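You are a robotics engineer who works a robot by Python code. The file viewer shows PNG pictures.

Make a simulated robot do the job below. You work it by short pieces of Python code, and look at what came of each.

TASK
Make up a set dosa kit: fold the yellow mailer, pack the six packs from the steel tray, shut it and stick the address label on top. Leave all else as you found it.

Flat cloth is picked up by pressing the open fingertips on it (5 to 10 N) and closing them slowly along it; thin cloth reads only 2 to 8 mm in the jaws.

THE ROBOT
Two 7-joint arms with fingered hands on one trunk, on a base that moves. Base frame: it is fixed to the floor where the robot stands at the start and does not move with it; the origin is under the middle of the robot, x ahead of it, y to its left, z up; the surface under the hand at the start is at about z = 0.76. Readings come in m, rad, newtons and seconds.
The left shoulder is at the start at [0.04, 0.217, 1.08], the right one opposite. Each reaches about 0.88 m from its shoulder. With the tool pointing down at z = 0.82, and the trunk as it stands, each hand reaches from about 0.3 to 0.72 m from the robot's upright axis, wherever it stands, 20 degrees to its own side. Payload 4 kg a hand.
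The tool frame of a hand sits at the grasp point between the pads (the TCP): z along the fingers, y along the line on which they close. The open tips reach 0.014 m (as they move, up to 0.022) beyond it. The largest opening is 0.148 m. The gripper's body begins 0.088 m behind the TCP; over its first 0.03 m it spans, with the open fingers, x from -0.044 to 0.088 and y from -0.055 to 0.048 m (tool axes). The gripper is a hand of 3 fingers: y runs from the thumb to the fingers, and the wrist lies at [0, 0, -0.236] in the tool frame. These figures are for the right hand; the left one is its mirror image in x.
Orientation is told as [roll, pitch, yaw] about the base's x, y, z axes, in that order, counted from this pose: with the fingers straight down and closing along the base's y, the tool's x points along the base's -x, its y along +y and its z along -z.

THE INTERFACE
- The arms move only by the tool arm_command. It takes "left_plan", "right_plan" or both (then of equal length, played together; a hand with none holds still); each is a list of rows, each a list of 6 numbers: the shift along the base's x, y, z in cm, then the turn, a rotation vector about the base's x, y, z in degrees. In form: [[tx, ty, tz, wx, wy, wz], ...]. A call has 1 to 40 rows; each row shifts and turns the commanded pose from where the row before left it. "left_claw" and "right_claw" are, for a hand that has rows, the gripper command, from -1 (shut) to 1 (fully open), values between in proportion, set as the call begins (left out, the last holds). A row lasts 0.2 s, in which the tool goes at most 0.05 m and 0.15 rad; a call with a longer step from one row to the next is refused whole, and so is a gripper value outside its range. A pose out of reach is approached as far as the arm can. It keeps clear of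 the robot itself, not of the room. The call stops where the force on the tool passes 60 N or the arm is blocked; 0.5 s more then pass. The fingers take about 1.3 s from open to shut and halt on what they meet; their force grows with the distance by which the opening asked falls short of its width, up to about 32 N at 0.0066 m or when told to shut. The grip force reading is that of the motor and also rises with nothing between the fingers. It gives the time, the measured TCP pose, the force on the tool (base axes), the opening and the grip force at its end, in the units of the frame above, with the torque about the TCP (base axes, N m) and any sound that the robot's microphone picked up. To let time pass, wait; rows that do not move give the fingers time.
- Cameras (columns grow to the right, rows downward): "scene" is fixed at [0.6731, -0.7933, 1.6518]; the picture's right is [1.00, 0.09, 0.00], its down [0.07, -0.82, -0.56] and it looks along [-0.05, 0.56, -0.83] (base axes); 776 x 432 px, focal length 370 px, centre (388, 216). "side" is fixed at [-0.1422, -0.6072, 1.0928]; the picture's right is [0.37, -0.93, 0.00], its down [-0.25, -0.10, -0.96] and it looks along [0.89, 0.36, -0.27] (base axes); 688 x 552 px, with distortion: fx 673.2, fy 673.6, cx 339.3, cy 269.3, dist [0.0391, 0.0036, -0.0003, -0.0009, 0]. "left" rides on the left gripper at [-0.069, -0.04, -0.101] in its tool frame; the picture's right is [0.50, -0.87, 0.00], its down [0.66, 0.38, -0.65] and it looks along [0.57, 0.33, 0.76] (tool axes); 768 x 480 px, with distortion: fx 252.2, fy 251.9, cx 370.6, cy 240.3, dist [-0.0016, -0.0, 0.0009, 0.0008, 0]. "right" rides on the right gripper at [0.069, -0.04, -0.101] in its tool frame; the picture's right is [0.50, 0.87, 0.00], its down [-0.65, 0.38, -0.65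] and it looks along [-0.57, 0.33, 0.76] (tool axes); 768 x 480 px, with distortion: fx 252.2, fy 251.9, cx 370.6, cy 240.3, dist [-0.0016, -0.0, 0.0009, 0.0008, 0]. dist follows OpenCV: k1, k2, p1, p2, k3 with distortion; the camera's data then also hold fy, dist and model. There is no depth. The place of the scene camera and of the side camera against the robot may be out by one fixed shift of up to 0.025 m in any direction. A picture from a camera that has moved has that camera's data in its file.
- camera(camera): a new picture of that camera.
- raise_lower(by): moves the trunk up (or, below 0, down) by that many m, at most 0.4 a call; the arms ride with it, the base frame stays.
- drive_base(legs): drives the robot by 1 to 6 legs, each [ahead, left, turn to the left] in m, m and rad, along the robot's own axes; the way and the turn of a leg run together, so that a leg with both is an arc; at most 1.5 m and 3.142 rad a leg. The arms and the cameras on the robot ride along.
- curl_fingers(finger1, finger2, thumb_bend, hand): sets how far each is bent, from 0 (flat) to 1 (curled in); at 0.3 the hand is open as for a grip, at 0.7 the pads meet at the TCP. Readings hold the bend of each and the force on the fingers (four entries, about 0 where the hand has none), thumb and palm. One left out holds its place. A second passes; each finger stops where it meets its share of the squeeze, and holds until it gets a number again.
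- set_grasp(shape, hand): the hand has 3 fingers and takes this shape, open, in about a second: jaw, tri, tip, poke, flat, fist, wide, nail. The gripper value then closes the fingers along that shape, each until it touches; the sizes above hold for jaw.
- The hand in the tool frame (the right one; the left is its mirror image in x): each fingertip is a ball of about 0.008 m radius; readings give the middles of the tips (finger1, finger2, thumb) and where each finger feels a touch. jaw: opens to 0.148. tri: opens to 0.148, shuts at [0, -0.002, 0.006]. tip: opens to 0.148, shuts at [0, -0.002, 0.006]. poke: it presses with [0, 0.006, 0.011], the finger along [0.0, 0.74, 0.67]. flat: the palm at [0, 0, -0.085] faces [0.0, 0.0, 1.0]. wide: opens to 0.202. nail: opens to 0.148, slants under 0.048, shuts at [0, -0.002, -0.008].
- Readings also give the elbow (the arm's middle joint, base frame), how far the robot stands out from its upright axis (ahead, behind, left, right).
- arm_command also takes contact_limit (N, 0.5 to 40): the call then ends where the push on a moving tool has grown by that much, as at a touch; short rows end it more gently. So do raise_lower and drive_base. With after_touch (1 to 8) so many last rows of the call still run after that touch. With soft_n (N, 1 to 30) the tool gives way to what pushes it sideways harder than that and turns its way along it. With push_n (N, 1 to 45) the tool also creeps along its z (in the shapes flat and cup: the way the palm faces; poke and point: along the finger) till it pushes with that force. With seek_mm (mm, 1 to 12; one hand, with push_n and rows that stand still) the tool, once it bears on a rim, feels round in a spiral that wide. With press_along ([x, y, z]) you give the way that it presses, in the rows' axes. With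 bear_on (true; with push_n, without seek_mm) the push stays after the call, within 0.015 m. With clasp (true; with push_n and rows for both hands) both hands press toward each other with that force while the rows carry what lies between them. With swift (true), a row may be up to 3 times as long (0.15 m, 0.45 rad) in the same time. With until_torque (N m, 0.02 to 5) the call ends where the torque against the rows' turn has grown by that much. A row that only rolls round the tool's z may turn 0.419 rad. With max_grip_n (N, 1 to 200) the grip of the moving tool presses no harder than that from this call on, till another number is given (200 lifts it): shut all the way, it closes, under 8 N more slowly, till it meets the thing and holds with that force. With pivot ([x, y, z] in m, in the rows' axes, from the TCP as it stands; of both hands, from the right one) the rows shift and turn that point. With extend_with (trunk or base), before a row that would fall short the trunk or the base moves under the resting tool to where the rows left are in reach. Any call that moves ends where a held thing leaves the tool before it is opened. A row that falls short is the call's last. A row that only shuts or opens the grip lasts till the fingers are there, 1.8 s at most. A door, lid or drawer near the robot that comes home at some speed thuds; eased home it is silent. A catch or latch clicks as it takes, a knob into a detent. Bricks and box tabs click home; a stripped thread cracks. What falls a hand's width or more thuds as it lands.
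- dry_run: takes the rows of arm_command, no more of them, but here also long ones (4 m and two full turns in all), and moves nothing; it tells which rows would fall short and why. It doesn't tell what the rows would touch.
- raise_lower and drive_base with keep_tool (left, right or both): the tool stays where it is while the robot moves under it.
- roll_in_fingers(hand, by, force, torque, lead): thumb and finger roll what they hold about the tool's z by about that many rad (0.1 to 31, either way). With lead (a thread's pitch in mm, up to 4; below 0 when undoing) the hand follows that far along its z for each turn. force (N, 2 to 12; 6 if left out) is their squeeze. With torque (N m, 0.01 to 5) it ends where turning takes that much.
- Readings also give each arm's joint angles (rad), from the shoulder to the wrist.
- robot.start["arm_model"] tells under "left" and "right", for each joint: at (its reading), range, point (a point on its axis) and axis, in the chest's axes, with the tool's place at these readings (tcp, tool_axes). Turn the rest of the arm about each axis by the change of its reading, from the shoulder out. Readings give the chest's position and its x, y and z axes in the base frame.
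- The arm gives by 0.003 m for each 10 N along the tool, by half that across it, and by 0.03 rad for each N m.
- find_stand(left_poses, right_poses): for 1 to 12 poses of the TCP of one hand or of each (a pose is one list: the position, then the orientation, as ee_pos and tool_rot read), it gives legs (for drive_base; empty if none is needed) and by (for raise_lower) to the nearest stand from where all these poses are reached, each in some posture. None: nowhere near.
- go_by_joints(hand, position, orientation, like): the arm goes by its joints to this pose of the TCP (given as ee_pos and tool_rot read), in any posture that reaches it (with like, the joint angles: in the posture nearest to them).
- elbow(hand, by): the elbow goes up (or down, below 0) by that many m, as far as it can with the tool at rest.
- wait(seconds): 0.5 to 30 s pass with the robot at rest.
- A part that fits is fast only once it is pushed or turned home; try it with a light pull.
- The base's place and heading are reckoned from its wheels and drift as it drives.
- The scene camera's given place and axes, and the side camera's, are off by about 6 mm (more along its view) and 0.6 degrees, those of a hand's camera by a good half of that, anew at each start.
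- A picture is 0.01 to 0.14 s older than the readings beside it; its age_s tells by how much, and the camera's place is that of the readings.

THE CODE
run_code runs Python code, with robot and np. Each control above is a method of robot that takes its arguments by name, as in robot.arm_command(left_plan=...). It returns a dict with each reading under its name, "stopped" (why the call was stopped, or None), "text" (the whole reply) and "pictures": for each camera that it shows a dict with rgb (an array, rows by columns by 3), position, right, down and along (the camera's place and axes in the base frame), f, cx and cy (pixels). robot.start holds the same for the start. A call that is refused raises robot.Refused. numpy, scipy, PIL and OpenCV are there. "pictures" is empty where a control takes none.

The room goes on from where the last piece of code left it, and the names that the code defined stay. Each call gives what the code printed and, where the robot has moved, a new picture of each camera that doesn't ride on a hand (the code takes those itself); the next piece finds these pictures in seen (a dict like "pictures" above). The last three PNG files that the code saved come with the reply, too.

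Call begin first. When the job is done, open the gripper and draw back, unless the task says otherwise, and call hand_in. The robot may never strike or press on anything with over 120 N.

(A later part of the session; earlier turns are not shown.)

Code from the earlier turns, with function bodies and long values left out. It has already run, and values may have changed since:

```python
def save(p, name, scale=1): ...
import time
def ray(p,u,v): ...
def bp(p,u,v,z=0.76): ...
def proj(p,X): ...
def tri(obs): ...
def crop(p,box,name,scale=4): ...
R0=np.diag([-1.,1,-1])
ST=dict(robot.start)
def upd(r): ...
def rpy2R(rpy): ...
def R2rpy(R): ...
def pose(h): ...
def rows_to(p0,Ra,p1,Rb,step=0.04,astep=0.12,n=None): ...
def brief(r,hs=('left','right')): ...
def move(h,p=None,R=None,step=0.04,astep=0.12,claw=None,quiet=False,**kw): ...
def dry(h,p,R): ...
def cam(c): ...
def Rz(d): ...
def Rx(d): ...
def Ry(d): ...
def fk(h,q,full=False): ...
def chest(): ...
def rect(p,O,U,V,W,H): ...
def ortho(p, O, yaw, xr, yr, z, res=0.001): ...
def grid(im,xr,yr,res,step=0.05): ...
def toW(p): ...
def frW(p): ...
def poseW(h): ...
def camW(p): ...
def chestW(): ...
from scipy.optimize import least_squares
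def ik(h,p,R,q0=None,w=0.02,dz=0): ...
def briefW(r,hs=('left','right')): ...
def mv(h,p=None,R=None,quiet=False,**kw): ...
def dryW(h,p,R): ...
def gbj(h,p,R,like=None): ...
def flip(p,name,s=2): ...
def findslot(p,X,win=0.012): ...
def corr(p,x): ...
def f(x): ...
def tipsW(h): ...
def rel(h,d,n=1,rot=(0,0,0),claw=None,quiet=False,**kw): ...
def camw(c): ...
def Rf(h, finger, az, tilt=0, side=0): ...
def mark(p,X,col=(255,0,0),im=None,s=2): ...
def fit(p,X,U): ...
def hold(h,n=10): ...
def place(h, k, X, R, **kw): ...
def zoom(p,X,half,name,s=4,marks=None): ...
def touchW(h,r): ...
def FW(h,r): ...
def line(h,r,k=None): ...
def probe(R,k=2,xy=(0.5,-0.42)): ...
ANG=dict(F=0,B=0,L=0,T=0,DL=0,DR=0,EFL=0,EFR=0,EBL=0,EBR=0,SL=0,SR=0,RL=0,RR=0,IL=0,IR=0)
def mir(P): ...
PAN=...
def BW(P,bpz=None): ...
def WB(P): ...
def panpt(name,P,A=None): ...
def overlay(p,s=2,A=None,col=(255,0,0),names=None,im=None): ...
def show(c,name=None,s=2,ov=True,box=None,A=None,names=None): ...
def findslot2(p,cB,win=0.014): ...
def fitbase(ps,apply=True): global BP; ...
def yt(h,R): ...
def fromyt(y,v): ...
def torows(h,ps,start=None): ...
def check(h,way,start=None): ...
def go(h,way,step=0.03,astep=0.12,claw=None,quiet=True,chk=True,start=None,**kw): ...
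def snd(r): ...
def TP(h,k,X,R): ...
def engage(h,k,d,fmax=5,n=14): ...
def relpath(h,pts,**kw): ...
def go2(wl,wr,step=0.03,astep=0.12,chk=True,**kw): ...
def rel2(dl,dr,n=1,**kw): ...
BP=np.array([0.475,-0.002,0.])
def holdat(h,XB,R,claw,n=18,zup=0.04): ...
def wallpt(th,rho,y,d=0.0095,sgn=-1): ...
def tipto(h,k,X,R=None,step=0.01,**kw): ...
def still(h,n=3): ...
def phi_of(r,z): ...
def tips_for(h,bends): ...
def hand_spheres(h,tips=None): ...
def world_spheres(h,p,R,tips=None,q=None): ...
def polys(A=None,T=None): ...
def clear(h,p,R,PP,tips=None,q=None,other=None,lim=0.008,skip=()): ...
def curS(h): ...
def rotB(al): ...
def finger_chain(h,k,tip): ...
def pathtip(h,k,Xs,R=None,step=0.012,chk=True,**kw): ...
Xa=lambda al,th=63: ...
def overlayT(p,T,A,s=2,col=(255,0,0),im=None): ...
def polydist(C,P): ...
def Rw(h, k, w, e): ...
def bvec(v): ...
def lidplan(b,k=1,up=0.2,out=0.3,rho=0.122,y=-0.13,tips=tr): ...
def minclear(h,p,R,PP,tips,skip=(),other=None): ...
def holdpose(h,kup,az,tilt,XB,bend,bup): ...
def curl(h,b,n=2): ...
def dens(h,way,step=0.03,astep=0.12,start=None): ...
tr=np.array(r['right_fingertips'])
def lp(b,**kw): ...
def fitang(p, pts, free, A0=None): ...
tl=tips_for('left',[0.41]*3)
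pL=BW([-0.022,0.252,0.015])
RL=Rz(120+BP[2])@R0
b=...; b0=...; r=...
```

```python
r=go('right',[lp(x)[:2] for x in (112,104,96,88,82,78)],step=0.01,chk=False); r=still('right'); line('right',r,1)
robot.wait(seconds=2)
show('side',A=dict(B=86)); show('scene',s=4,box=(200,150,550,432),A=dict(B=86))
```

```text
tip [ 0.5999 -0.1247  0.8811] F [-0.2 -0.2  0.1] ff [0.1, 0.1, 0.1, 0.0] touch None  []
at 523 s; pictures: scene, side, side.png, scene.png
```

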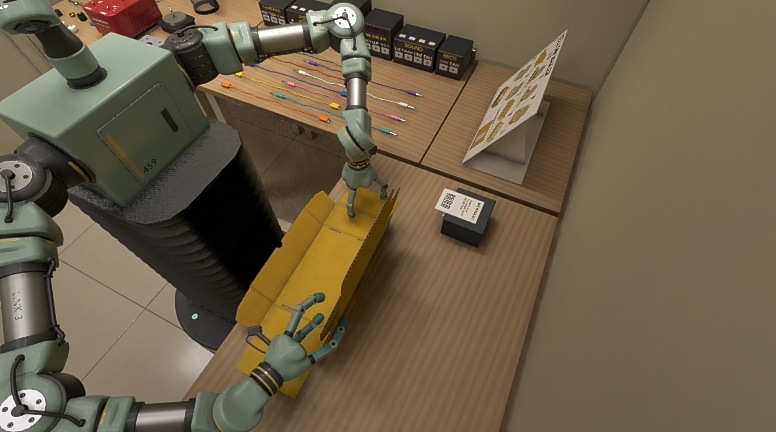

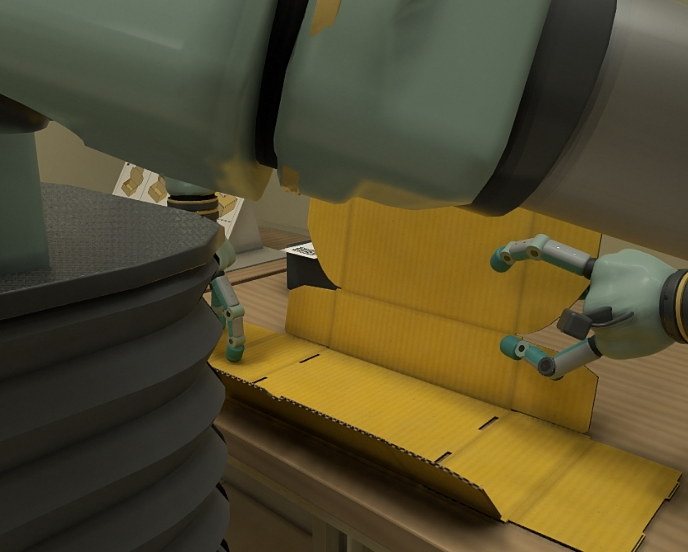

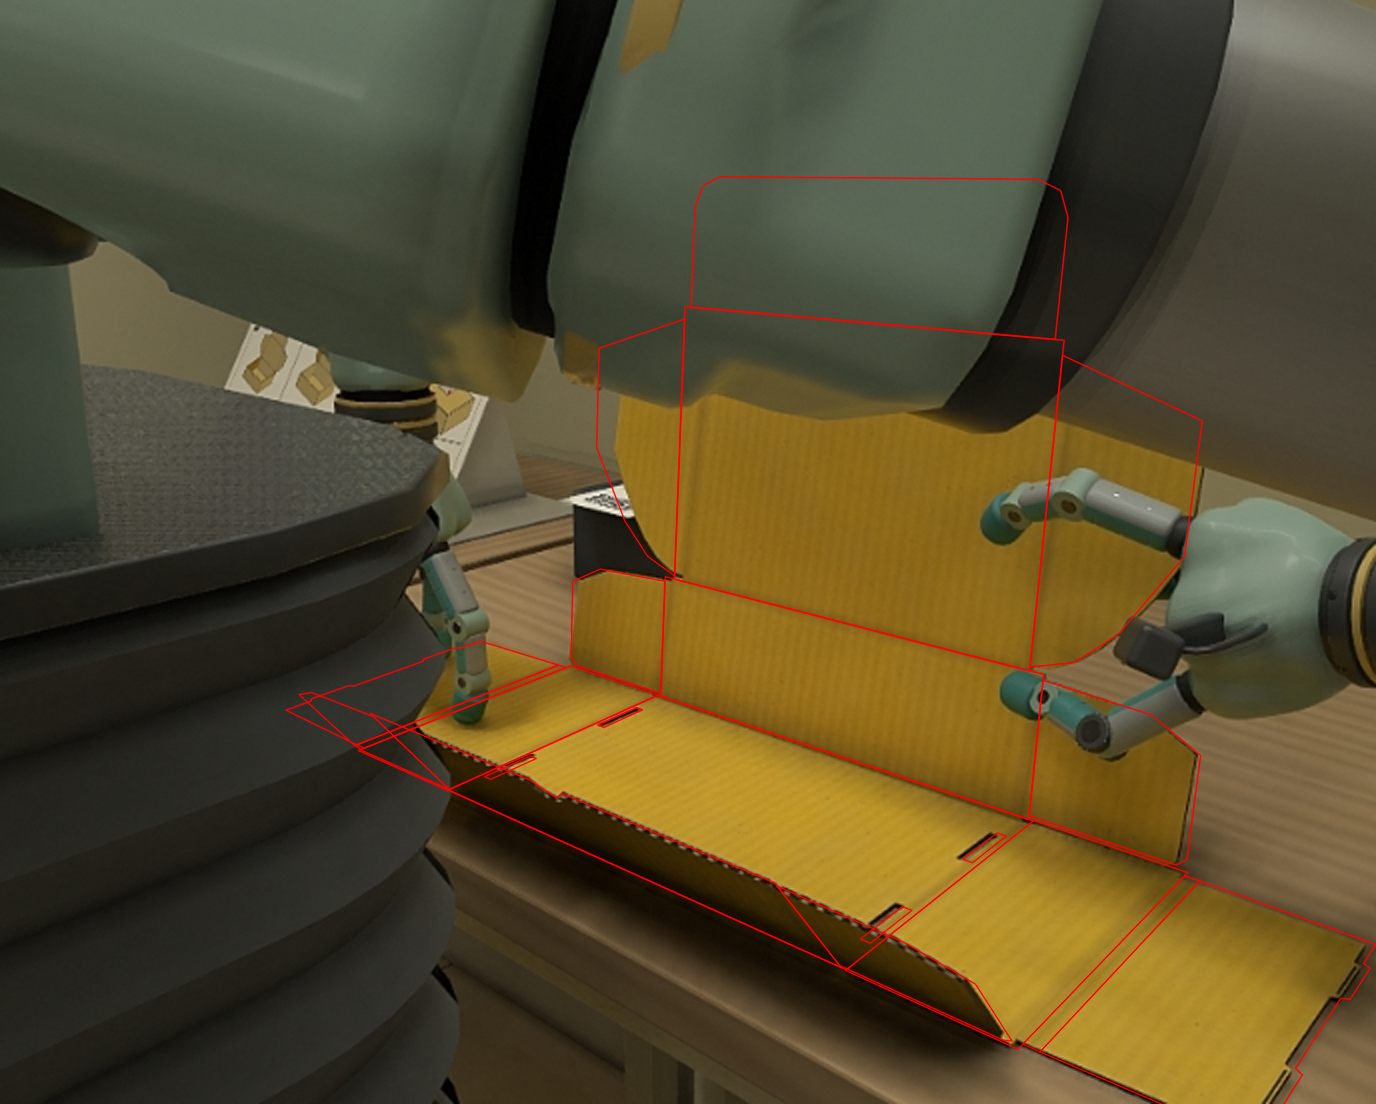

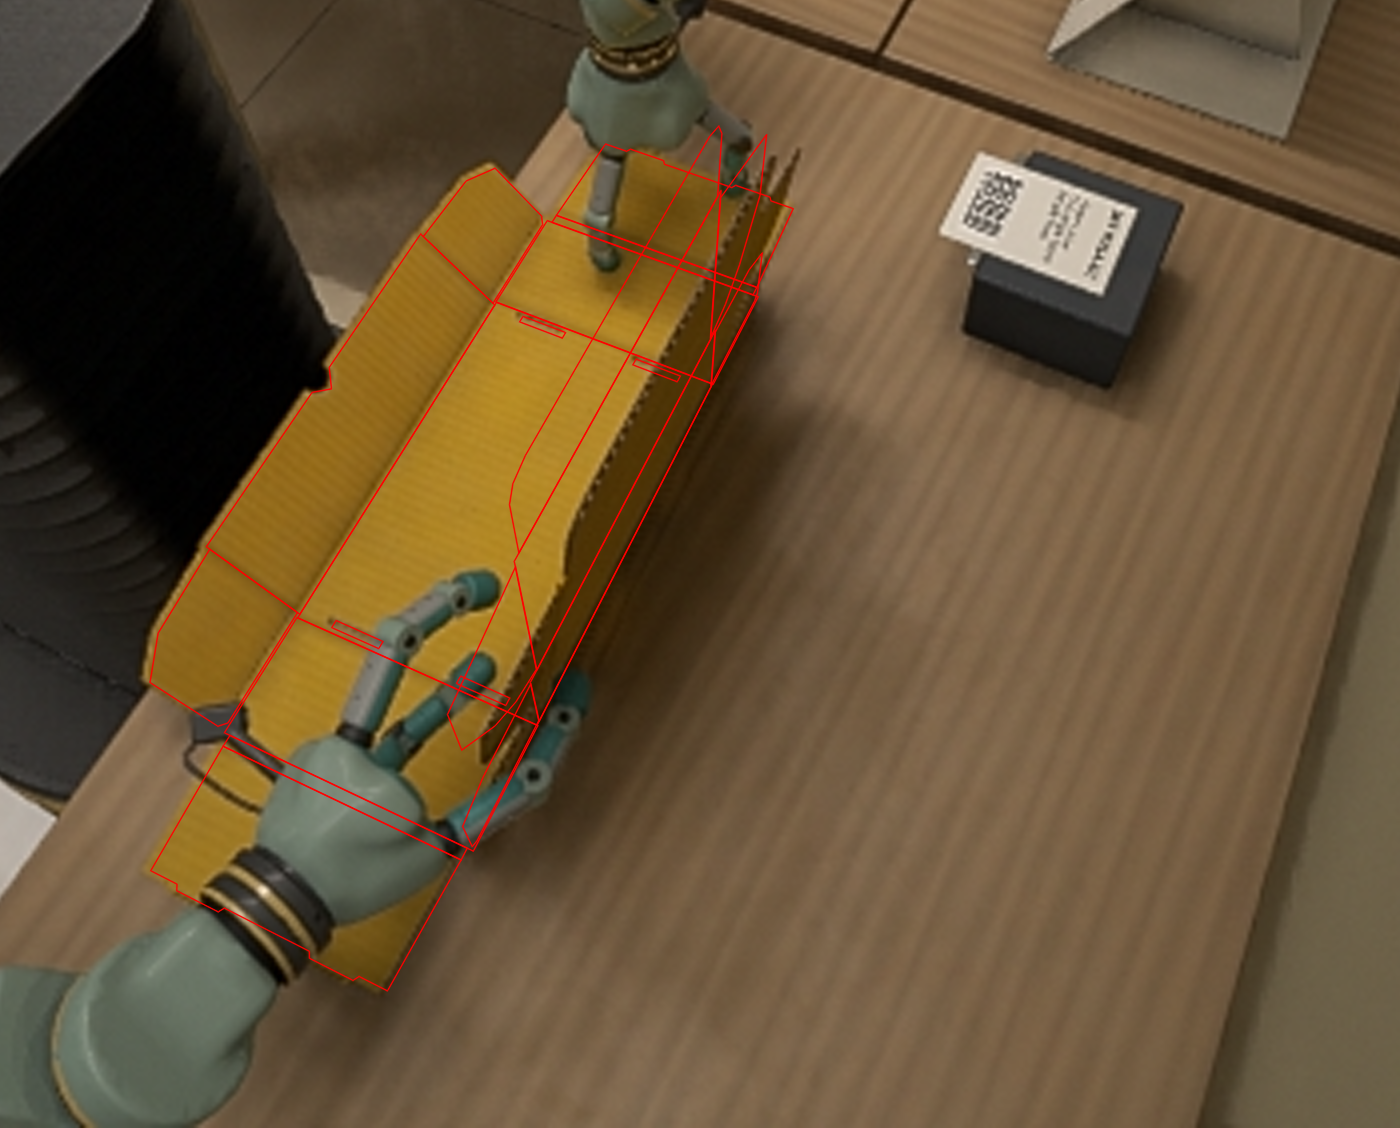

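```python
r=go('right',[lp(x)[:2] for x in (88,98,108,116,122,127)],step=0.012,chk=False); r=still('right'); line('right',r,1)
r=go('right',[lp(x)[:2] for x in (120,112,104,96,88,83)],step=0.01,chk=False); r=still('right'); line('right',r,1)
robot.wait(seconds=2)
show('scene',s=4,box=(200,150,550,432),A=dict(B=88))
```

```text
tip [ 0.4972 -0.1255  0.8688] F [ 0.8 -0.3  1.2] ff [0.0, 1.3, 0.0, 0.0] touch [None, [0.4919, -0.1258, 0.8634], None]  []
tip [ 0.5878 -0.1249  0.8858] F [ 0.4 -0.   0. ] ff [0.1, 0.0, 0.1, 0.0] touch None  []
at 532 s; pictures: scene, side, scene.png
```

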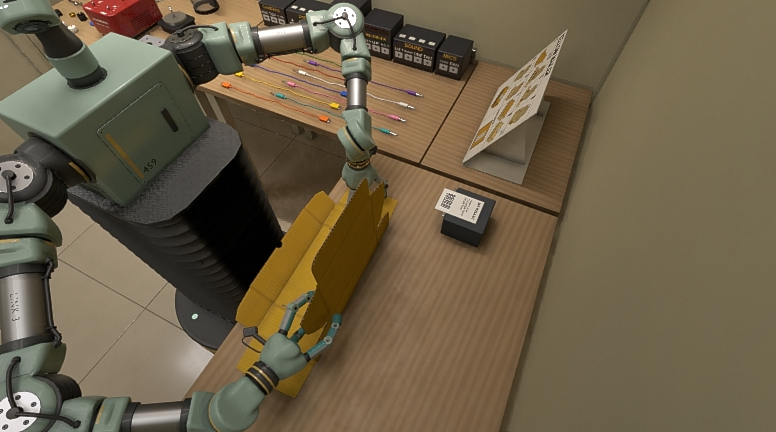

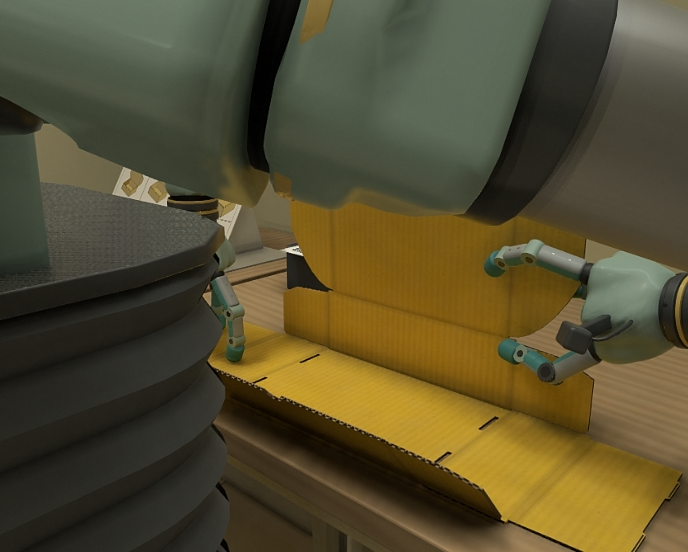

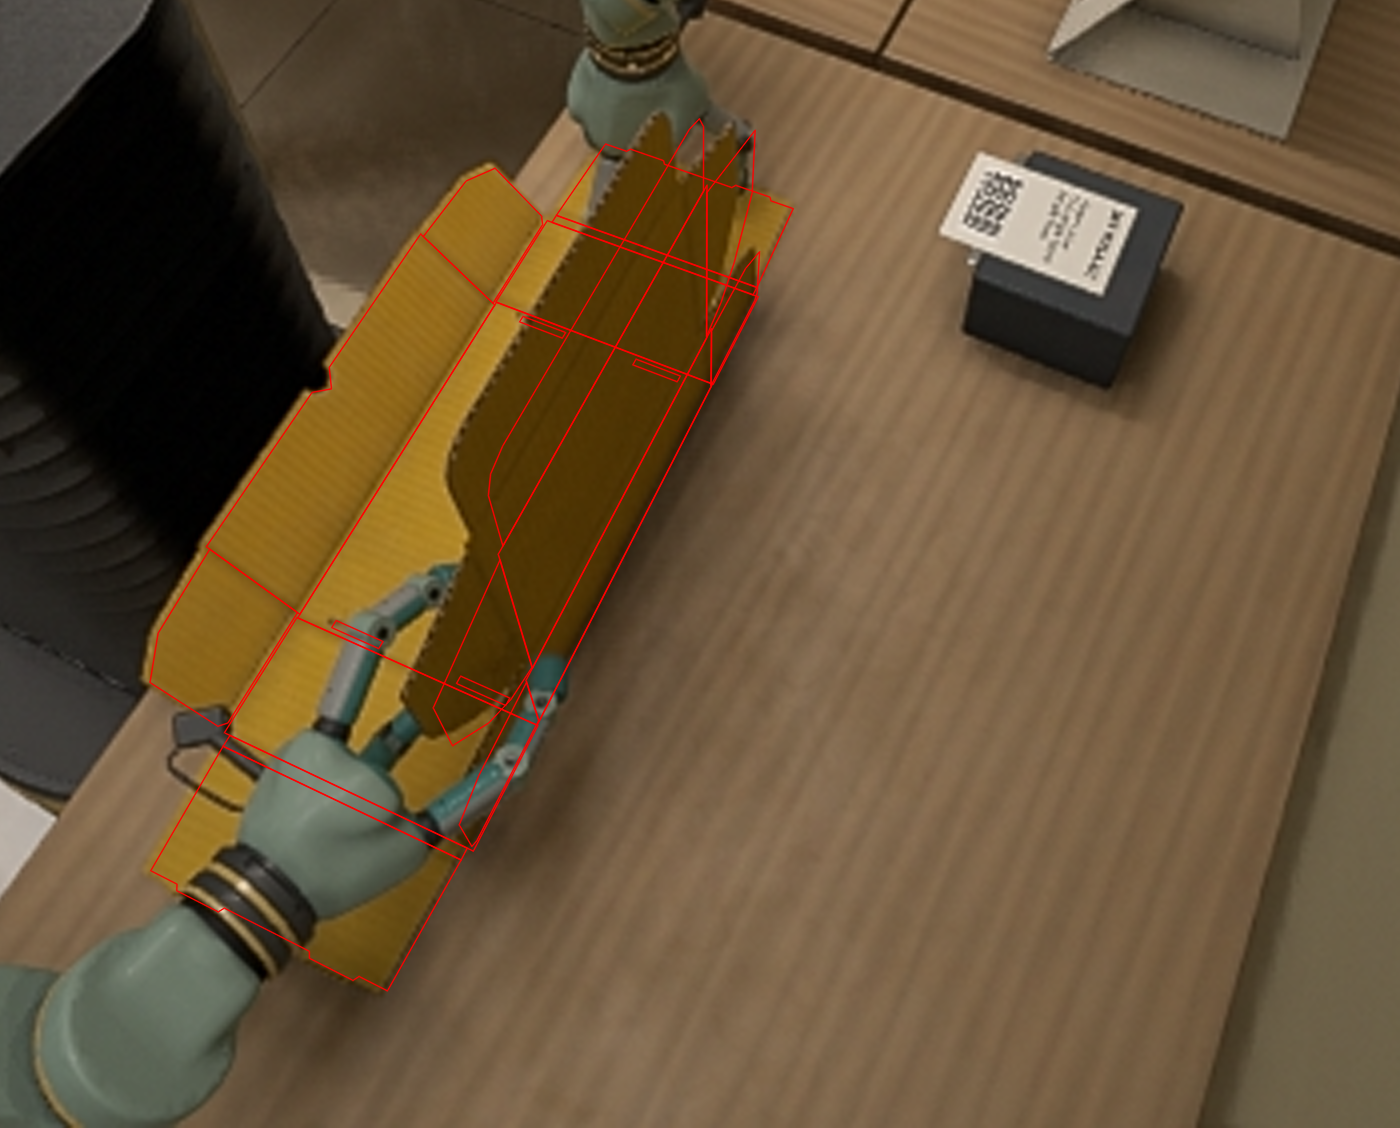

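```python
ANG['B']=92
p,R=poseW('right')
go('right',[(p+[-0.005,-0.1,0.02],R)],step=0.015)
y1,v1=yt('right',R); print(y1)
go('right',[([0.48,-0.33,0.95],fromyt(20,v1*0.5)),([0.42,-0.3,0.95],Rz(110)@R0),([0.38,-0.25,0.92],Rz(200)@R0),([0.34,-0.15,0.9],Rz(270)@R0)])
r=upd(robot.set_grasp(shape='poke',hand='right'))
Rp=Rf('right',2,180+BP[2],tilt=3)
way=[TP('right',2,wallpt(42,0.066,0.03)+[-0.012,0,0.05],Rp),TP('right',2,wallpt(42,0.066,0.03),Rp)]
print(check('right',way+[TP('right',2,wallpt(t,0.066,0.03),Rp) for t in range(50,135,10)]))
for t in (52,90,128):
    p,R=TP('right',2,wallpt(t,0.066,0.03),Rp); A=dict(F=t)
    print(t,clear('right',p,R,polys(A),q=ik('right',p,R)[0],other=curS('left'),lim=0.015),'| L',clear('left',*poseW('left'),{k:v for k,v in polys(A).items() if k in('F','EFL')},lim=0.015,skip=[('f%d%s'%(i,s),'table') for i in range(3) for s in('tip','dist')]))
```

```text
-36.146296906270734
every row is in reach
52 f2tip/F 1, f2dist/F 1, f2mid/F 10, f0dist/F 11, f0tip/F 11, f1dist/F 12, f1tip/F 13 | L 
90 f2tip/F 0, f2dist/F 4, f0dist/F 12, f1dist/F 15 | L 
128 f2tip/F 0, f2dist/F 5 | L f1mid/EFL 8, f1prox/EFL 13
at 549 s; pictures: scene, side
```

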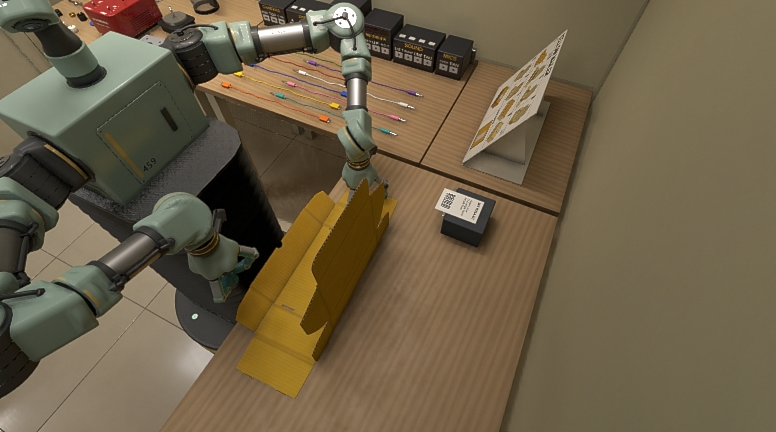

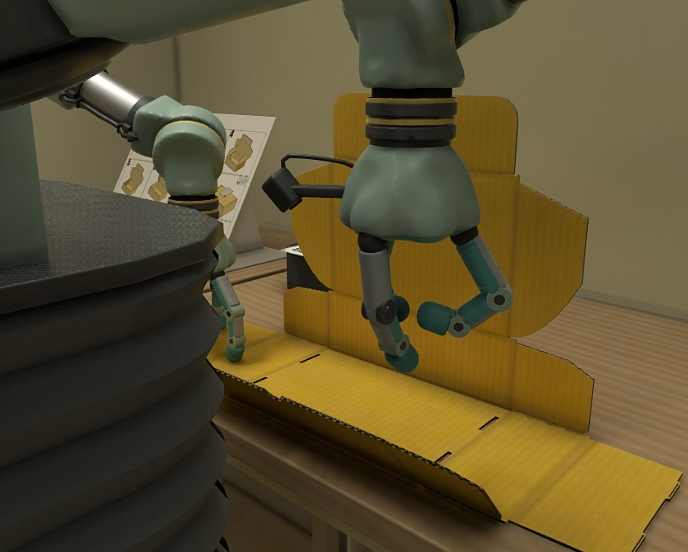

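```python
go('right',[TP('right',2,wallpt(42,0.066,0.03)+[-0.015,0,0.075],Rp)]+way)
r=pathtip('right',2,[wallpt(t,0.066,0.03) for t in range(50,126,5)],Rp,step=0.006,chk=False); r=still('right'); line('right',r,2)
X=WB(tipsW('right')[2]); print('angle',np.degrees(np.arctan2(X[2],-(X[0]+0.0845))+np.arcsin(0.0095/np.hypot(X[2],X[0]+0.0845))))
r=pathtip('right',2,[wallpt(t,0.066,0.03) for t in range(115,70,-10)],Rp,step=0.008,chk=False); r=still('right'); line('right',r,2)
pl=camw('left'); fitbase([pl],apply=False)
show('side',A=dict(F=88)); show(pl,A=dict(F=88))
```

```text
tip [0.4214 0.0261 0.82  ] F [-4.  -0.1  0.3] ff [0.0, 0.0, 2.9, 0.0] touch [None, None, [0.4261, 0.0265, 0.8174]]  []
angle 125.32793354180035
tip [0.3656 0.0243 0.8247] F [ 0.2  0.  -0. ] ff [0.1, 0.0, 0.0, 0.0] touch None  []
too few slots [(0, array([0.5211, 0.1227, 0.761 ]))]
at 561 s; pictures: scene, side, side.png, left.png
```

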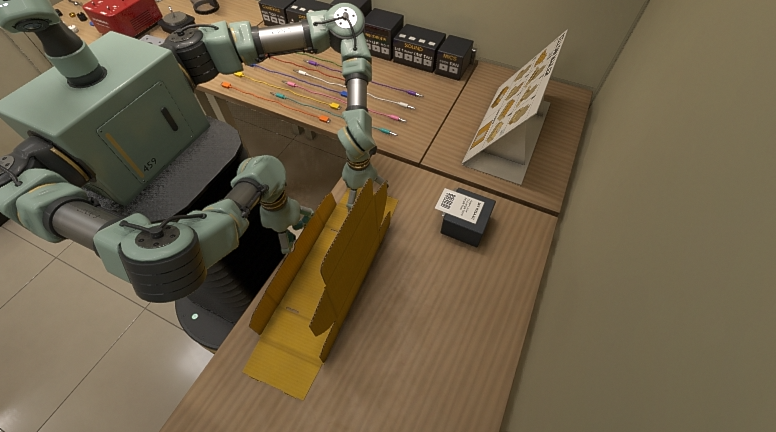

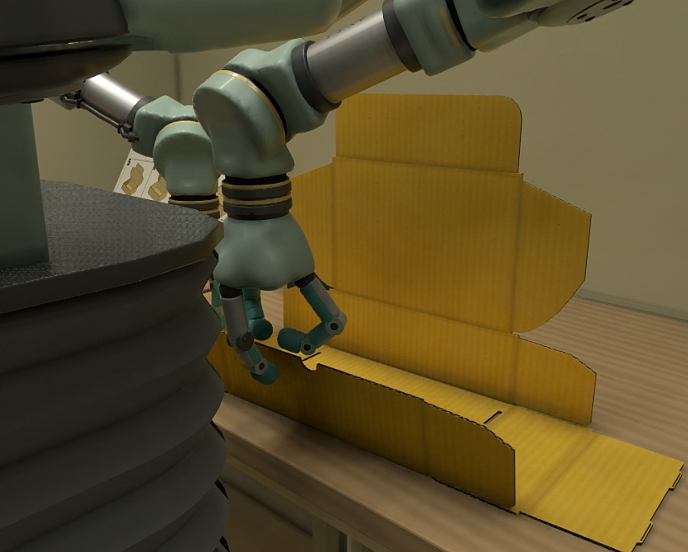

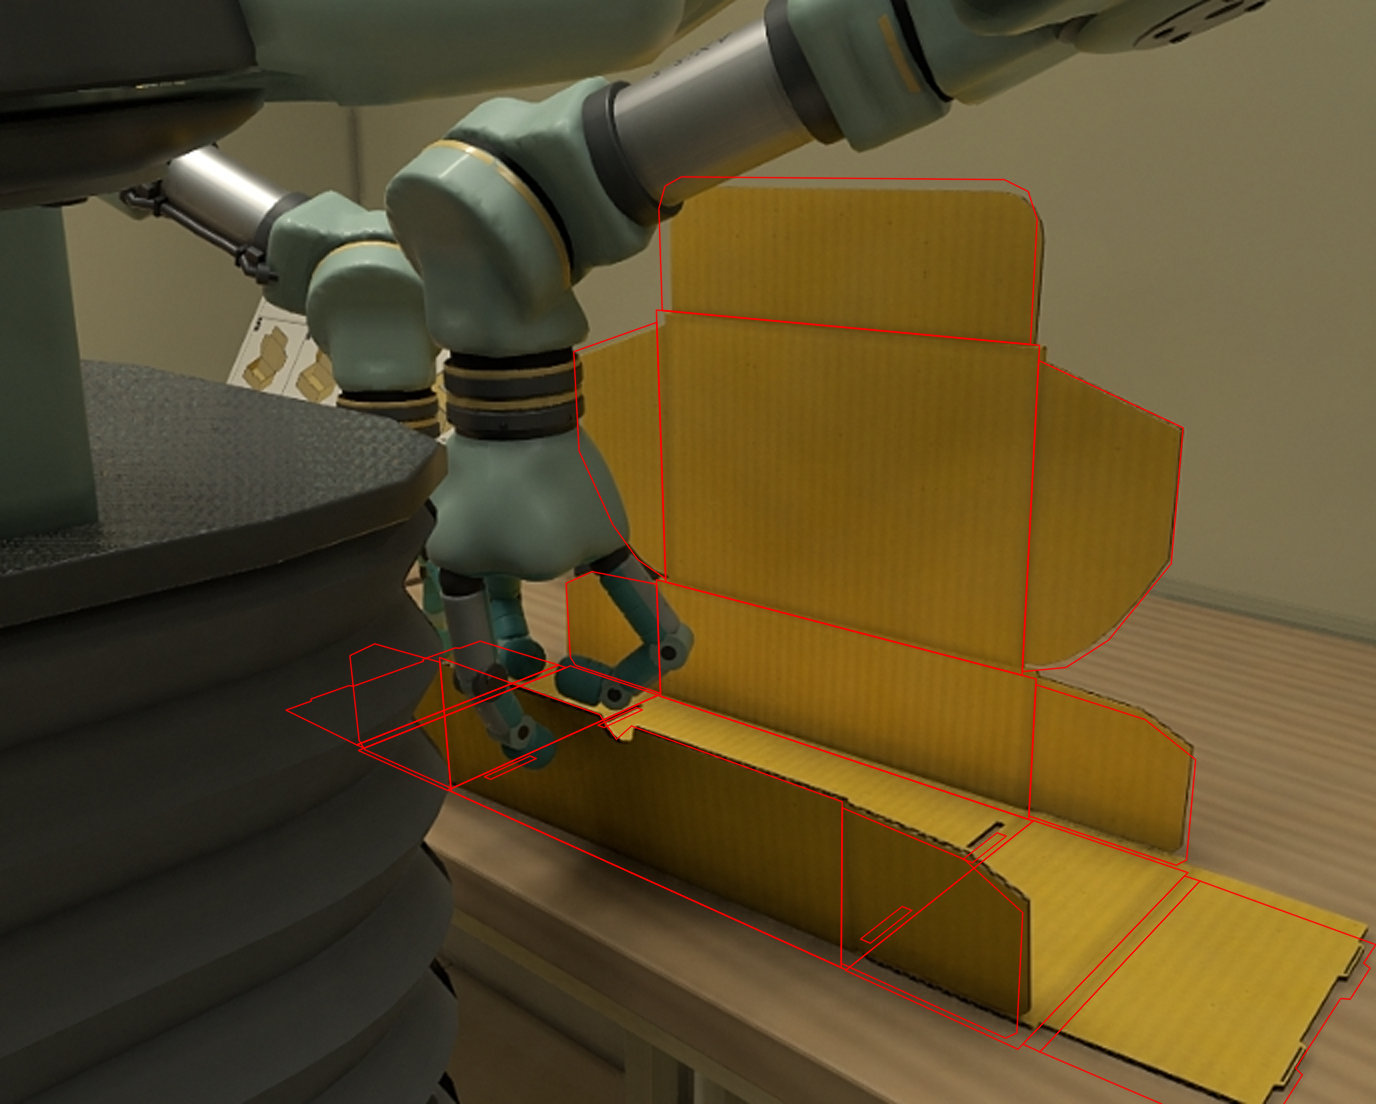

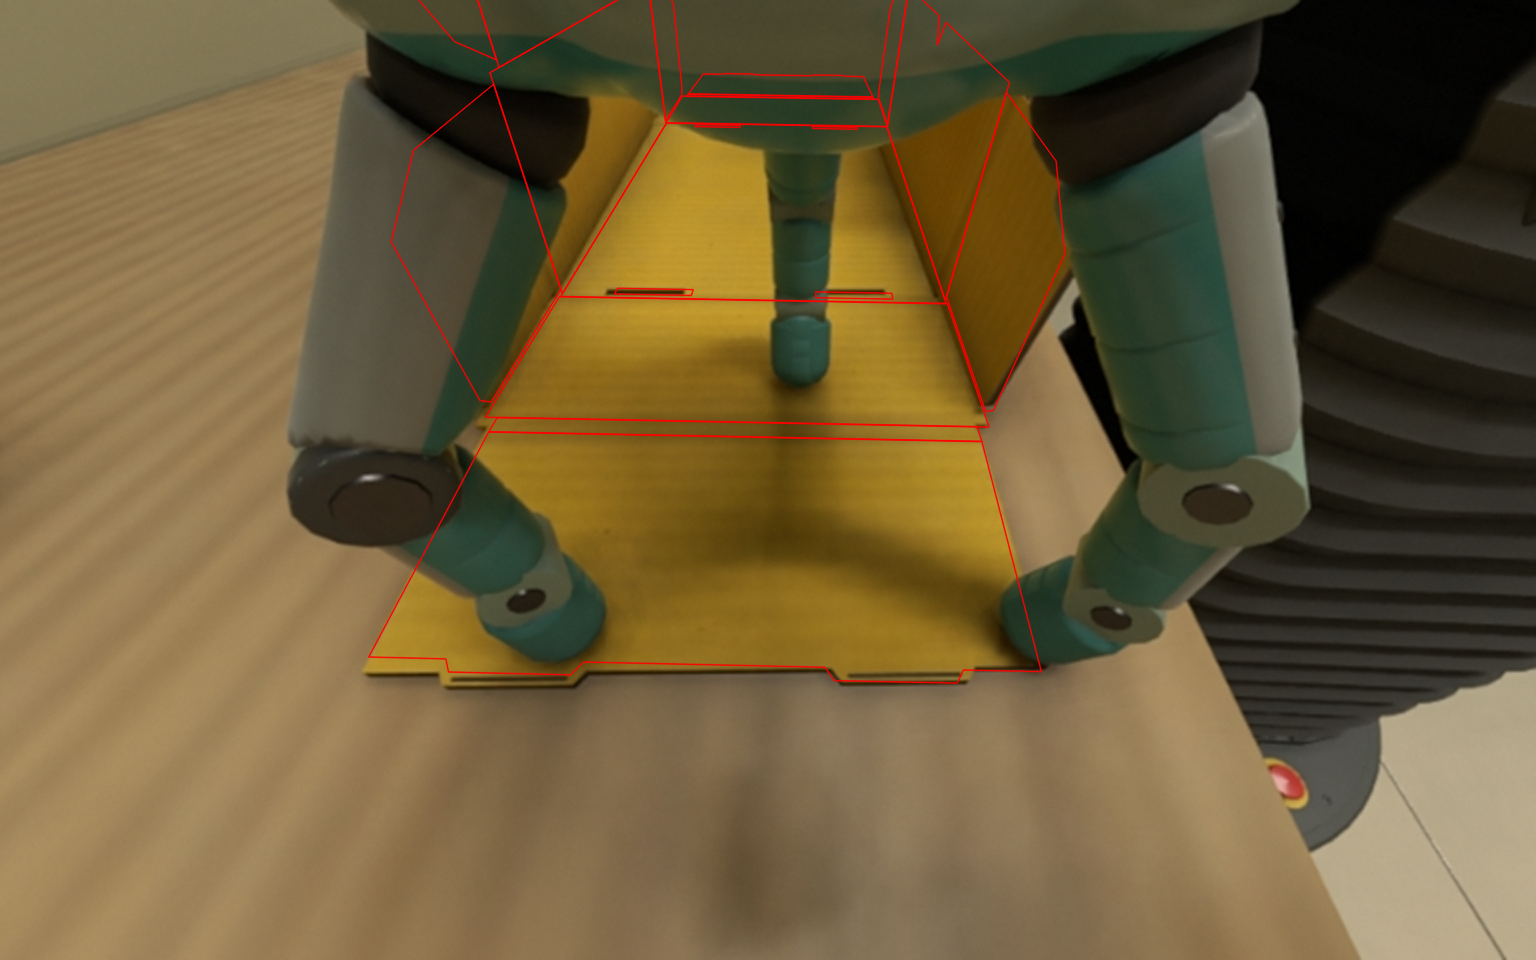

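```python
PAN['T']=('L',(0.326,0),(0,-1,0),[(0.326,0.113),(0.379,0.113),(0.391,0.108),(0.396,0.096),(0.396,-0.096),(0.391,-0.108),(0.379,-0.113),(0.326,-0.113)])
go('right',[([0.35,0.02,0.90],None),([0.43,0.0,0.92],Rz(243)@R0)])
BP=BP+[0.006,0,1.4]
pr=camw('right'); fitbase([pr,pl]); fitbase([pr,pl])
show(pr,A=dict(F=83))
```

```text
too few slots [(0, array([0.5211, 0.1227, 0.761 ]))]
too few slots [(0, array([0.5211, 0.1227, 0.761 ]))]
at 563 s; pictures: scene, side, right.png
```

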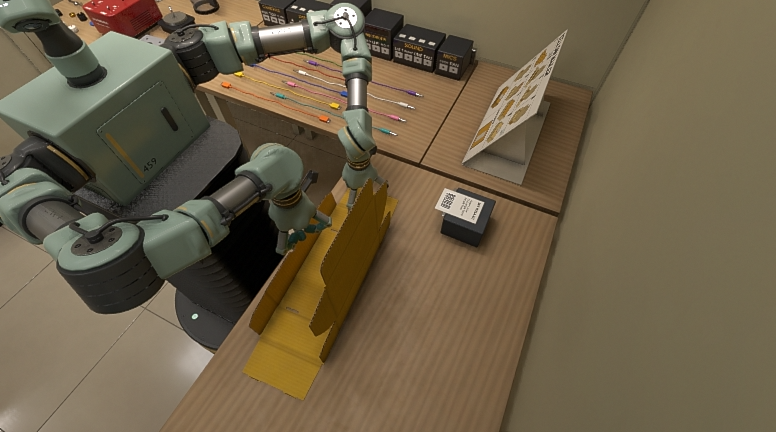

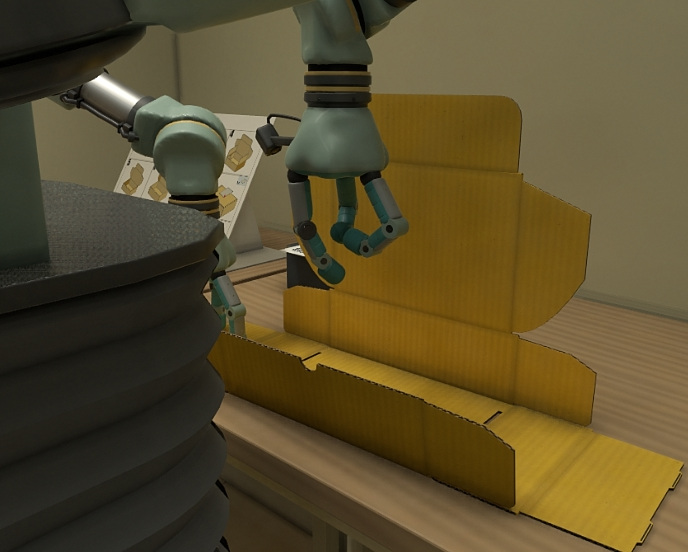

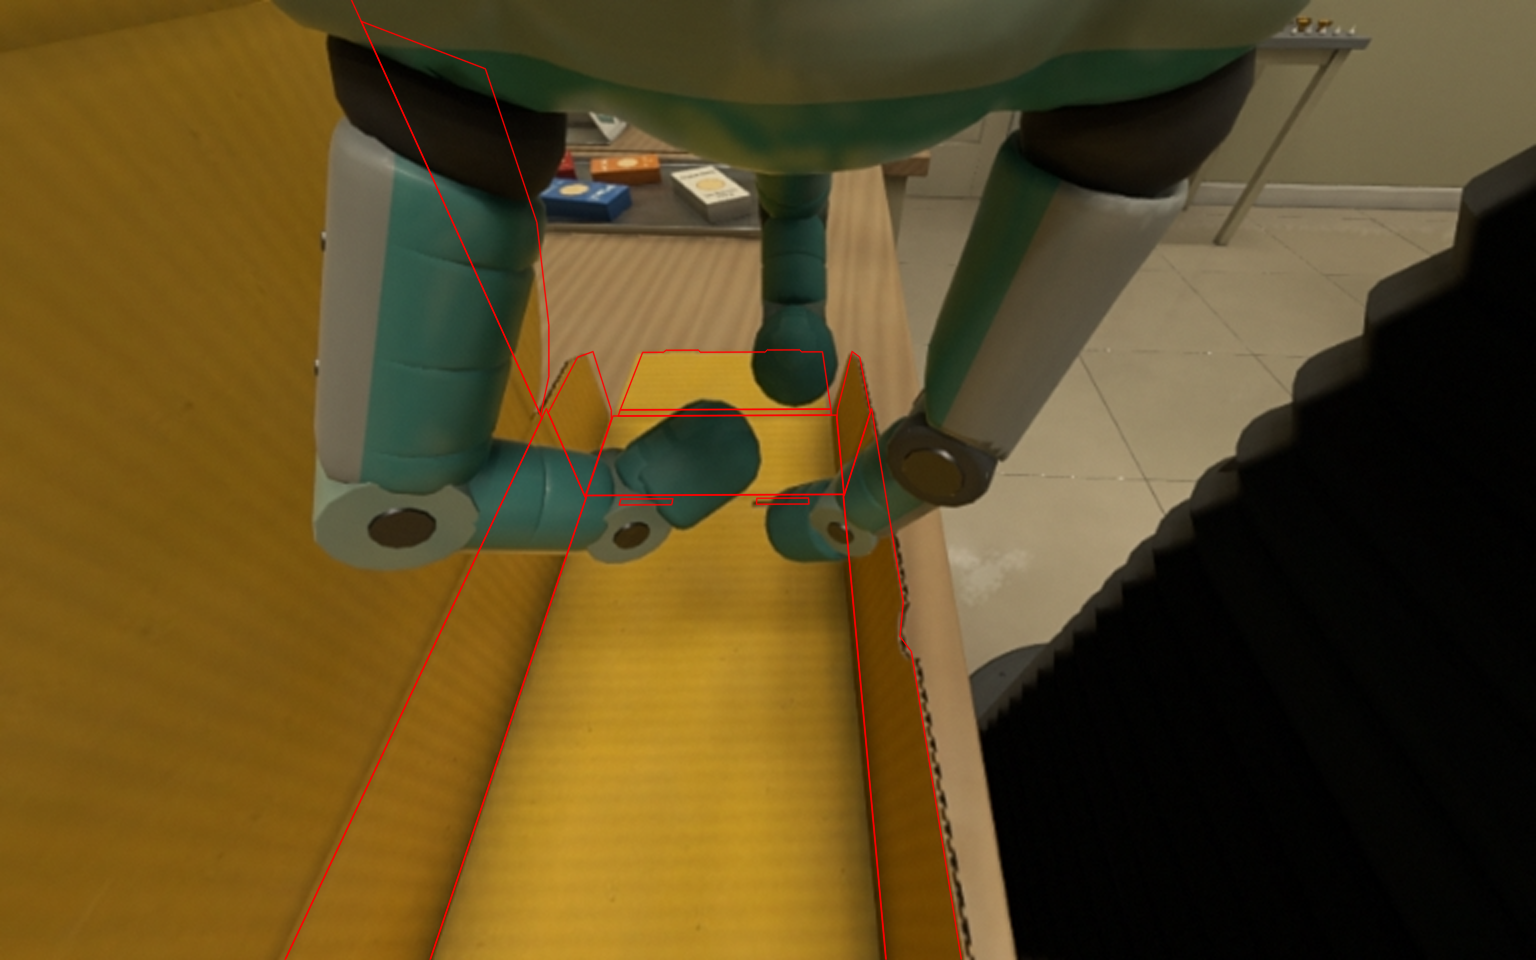

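```python
BP=np.array([0.4835,-0.001,3.35])
Rp=Rf('right',2,180+BP[2],tilt=3)
go('right',[([0.36,0.03,0.90],Rp),TP('right',2,wallpt(70,0.066,0.04)+[-0.004,0,0.03],Rp),TP('right',2,wallpt(72,0.066,0.04),Rp)])
r=pathtip('right',2,[wallpt(t,0.066,0.04) for t in range(80,131,5)],Rp,step=0.008,chk=False); r=still('right'); line('right',r,2)
X=WB(tipsW('right')[2]); print('angle',np.degrees(np.arctan2(X[2],-(X[0]+0.0845))+np.arcsin(0.0095/np.hypot(X[2],X[0]+0.0845))))
r=pathtip('right',2,[wallpt(t,0.066,0.04) for t in range(120,70,-10)],Rp,step=0.008,chk=False)
go('right',[([0.37,0.03,0.90],None),([0.46,0.0,0.92],Rz(243)@R0)])
r=upd(robot.set_grasp(shape='jaw',hand='right'))
pr=camw('right'); pl=camw('left'); fitbase([pr,pl])
show(pr,A=dict(F=89))
```

```text
tip [0.431  0.0374 0.8209] F [-4.7 -0.7  0.6] ff [0.1, 0.1, 3.8, 0.1] touch [None, None, [0.4342, 0.0385, 0.8138]]  []
angle 127.7404069118404
base [0.4841 0.     3.2078] slots [2, 0] res mm 1.1
at 575 s; pictures: scene, side, right.png
```

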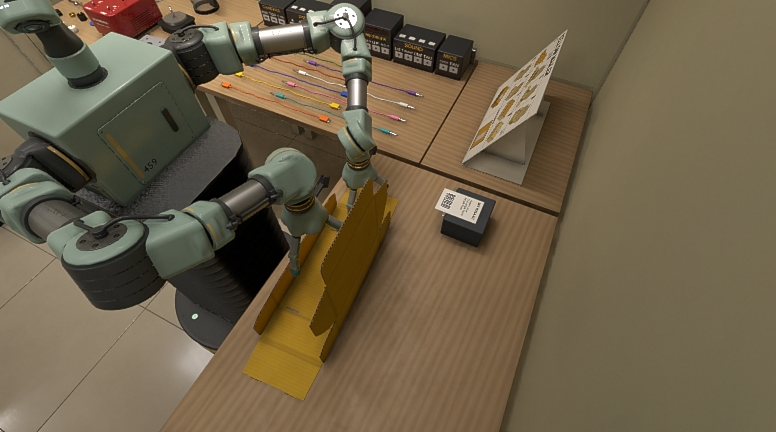

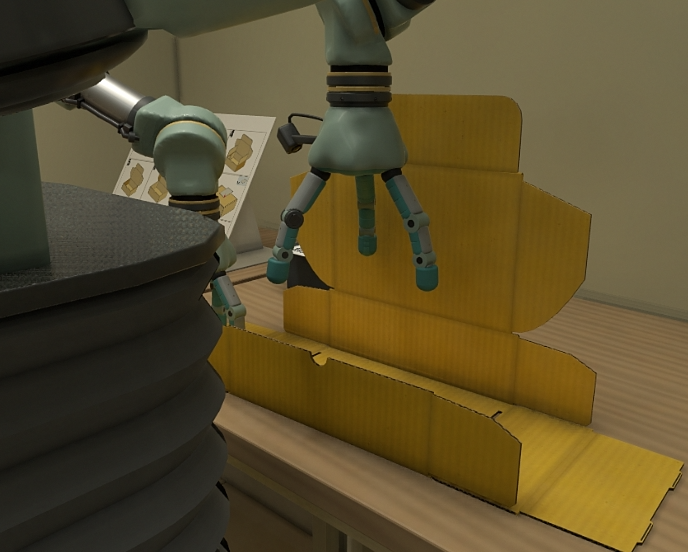

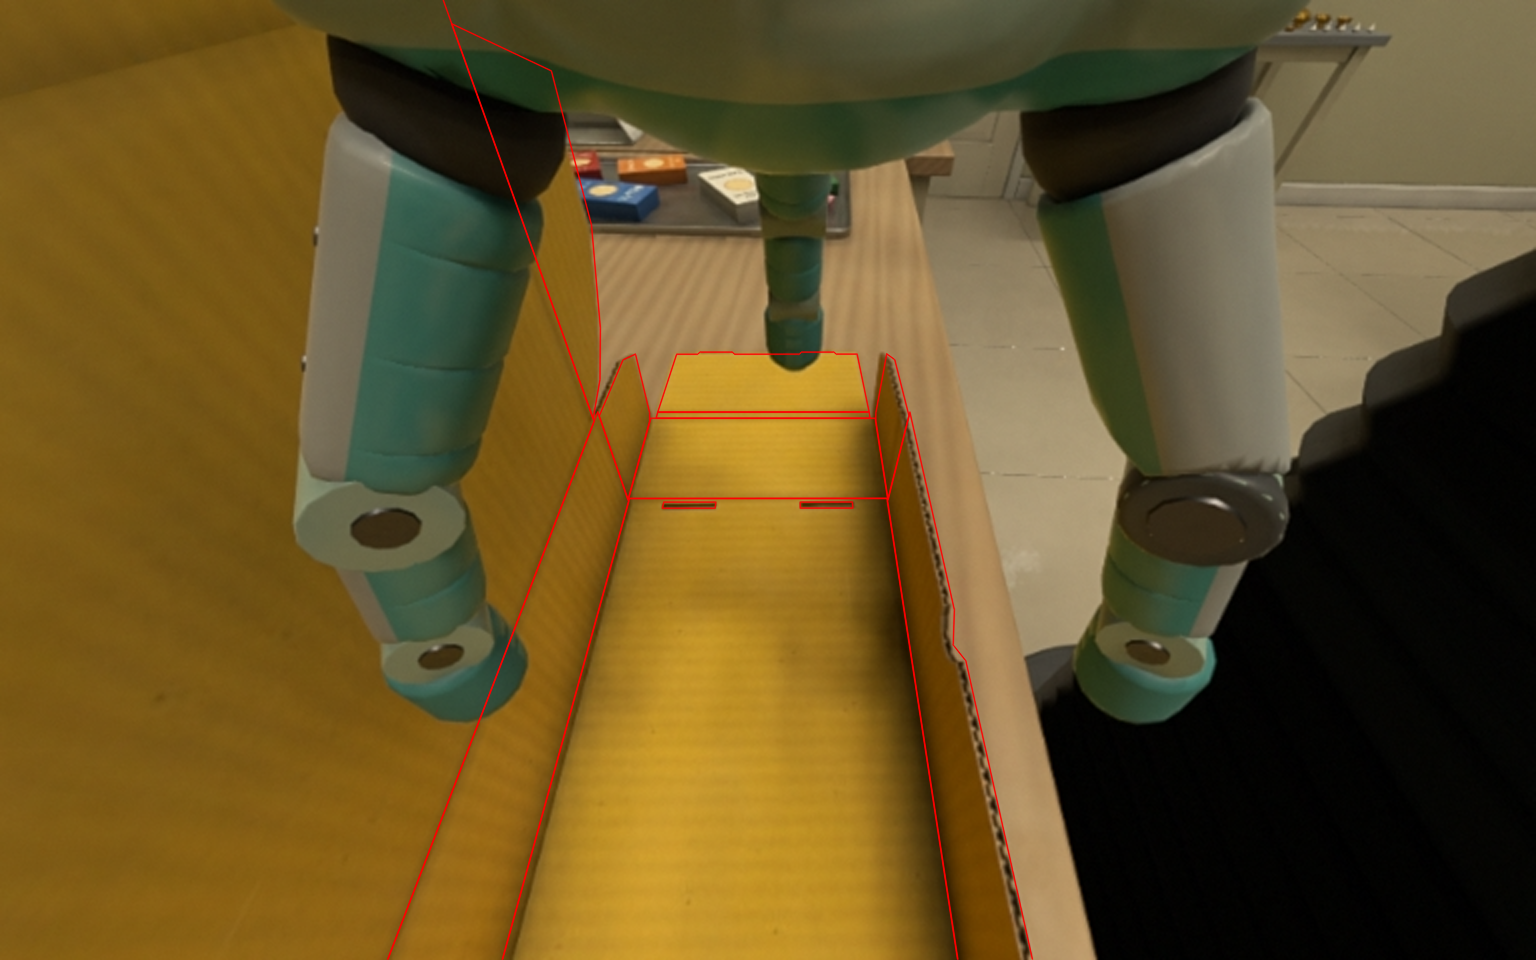

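```python
ANG['F']=91; ANG['B']=91
POKE={'right':np.array([[0.0154,0.0088,-0.0312],[-0.0156,0.0096,-0.0312],[-0.0001,0.003,0.0049]])}
POKE['left']=POKE['right']*[-1,1,1]
def earX(ear,a,s,hz):
    sx=1 if ear[1]=='B' else -1; sy=1 if ear[2]=='L' else -1
    return BW(panpt(ear,[[sx*(0.0845+hz),sy*(0.125+s),-0.0095]],{ear:a})[0])
def Rpoke(h,az,tilt,roll):
    # wrist leans toward az by tilt; thumb lies at az+roll
    return Rz(az+BP[2])@Ry(tilt)@Rz(-az-BP[2])@Rf(h,2,az+roll+BP[2])
def earscore(h,ear,par,angs,A0={}):
    s,hz,az0,t0,r0,az1,t1,r1=par; m=9
    for a in angs:
        u=max(0,a)/130; R=Rpoke(h,az0+(az1-az0)*u,t0+(t1-t0)*u,r0+(r1-r0)*u)
        p=earX(ear,a,s,hz)-R@POKE[h][2]; PP=EP[a]
        C,rad,nm=world_spheres(h,p,R,POKE[h]); nm=np.array(nm)
        for n,P in PP.items():
            d=polydist(C,P)-rad-0.001
            if n==ear: d=d[(nm!='f2tip')&(nm!='f2dist')]+0.004
            m=min(m,d.min())
    return m
_hs=hand_spheres; _cache={}
def hand_spheres(h,tips=None):
    tips=ST[h+'_fingertips'] if tips is None else tips
    k=(h,np.round(np.array(tips),4).tobytes())
    if k not in _cache: _cache[k]=_hs(h,tips)
    return _cache[k]
def searchear(h,ear,A0,n=250,seed=0):
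    global EP
    angs=[-8,20,50,80,110,132]; sd=ear[2]
    EP={a:{k:v for k,v in polys({**A0,ear:a}).items() if k in('F','B','L','base','D'+sd,'EF'+sd,'EB'+sd,'S'+sd,'I'+sd)} for a in angs}
    rng=np.random.default_rng(seed); c=270 if sd=='R' else 90
    lo=np.array([0.052,0.03,c-50,0,-90,c-50,0,-90]);hi=np.array([0.068,0.058,c+50,65,90,c+50,65,90])
    best=None
    for i in range(n):
        par=rng.uniform(lo,hi) if i<n//3 else np.clip(best[1]+rng.normal(size=8)*(hi-lo)*0.12,lo,hi)
        sc=min(earscore(h,ear,par,angs),0.02)-0.00002*np.abs(par[2:5]-par[5:]).sum()
        if best is None or sc>best[0]: best=(sc,par)
    print(ear,round(earscore(h,ear,best[1],angs),4),best[1].round(3)); return best[1]
t=time.time()
parB=searchear('right','EBR',{},400); parF=searchear('right','EFR',{'EBR':92},400); print(time.time()-t)
```

```text
EBR 0.0193 [  0.066   0.047 320.     43.574   3.135 220.     42.548 -33.055]
EFR 0.0164 [  0.064   0.058 246.825  19.113 -46.514 258.965  13.683   0.308]
22.472421646118164
at 575 s; pictures: none, as the robot has not moved
```

```python
def earway(h,ear,par,angs):
    s,hz,az0,t0,r0,az1,t1,r1=par; out=[]
    for a in angs:
        u=min(max(0,a),135)/130; R=Rpoke(h,az0+(az1-az0)*u,t0+(t1-t0)*u,r0+(r1-r0)*u)
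        out.append((earX(ear,a,s,hz)-R@POKE[h][2],R))
    return out
def earcheck(h,ear,par,A0={}):
    q=None
    for a in [-12,20,50,80,110,132]:
        p,R=earway(h,ear,par,[a])[0]; q,e1,e2=ik(h,p,R,q)
        print(a,round(e1,3),q.round(1),round(yt(h,R)[0]),clear(h,p,R,polys({**A0,ear:max(a,0)}),POKE[h],q,lim=0.015,skip=[('f2tip',ear),('f2dist',ear)]))
parB=[0.066,0.045,290,46,0,230,42,-20]; parF=[0.066,0.048,235,38,-20,285,35,15]
go('right',[([0.42,-0.25,0.95],Rz(150)@R0),([0.45,-0.3,0.95],Rz(60)@R0)])
r=upd(robot.set_grasp(shape='poke',hand='right'))
earcheck('right','EBR',parB); earcheck('right','EFR',parF,{'EBR':92})
```

```text
-12 0.003 [ 1.3  0.3 -1.7  0.2 -1.4  2.   0.4] 23 f0dist/EBR 11
20 0.0 [ 1.3  0.6 -1.6  0.9 -1.3  1.6  1. ] 11 f0dist/EBR 13, f0tip/EBR 13, f2mid/EBR 14
50 0.0 [ 1.2  0.8 -1.5  1.4 -1.3  1.2  1.6] -8 f0dist/EBR 15
80 0.0 [ 1.2  0.9 -1.5  1.7 -1.6  0.9  2.4] -26 
110 0.0 [ 0.9  0.8 -1.1  1.9 -2.2  1.1  3. ] -44 
132 0.0 [ 0.6  0.5 -0.6  2.  -2.7  1.5  3. ] 302 f1mid/DR 15
-12 0.0 [ 0.3  1.  -0.5  2.3 -2.4  1.4  3. ] 308 
20 0.0 [ 0.4  1.  -0.6  2.1 -2.2  1.4  2.6] -39 
50 0.0 [ 0.6  0.9 -0.7  1.9 -2.1  1.5  2.2] -19 
80 0.0 [ 0.8  0.8 -0.8  1.8 -2.1  1.6  1.8] 1 f0dist/EFR 14
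110 0.0 [ 0.9  0.7 -1.   1.7 -2.1  1.7  1.5] 20 f0mid/EFR 6, f0dist/EFR 7, f0mid/F 9, f2dist/EBR 10, f2mid/EBR 11, f1dist/EBR 14
132 0.0 [ 1.   0.6 -1.   1.6 -2.   1.7  1.3] 35 f0mid/EFR 0, f0dist/EFR 0, f0mid/F 3, f2mid/EBR 4, f2prox/EBR 9, f0tip/EFR 11, f0prox/F 12
at 583 s; pictures: scene, side
```

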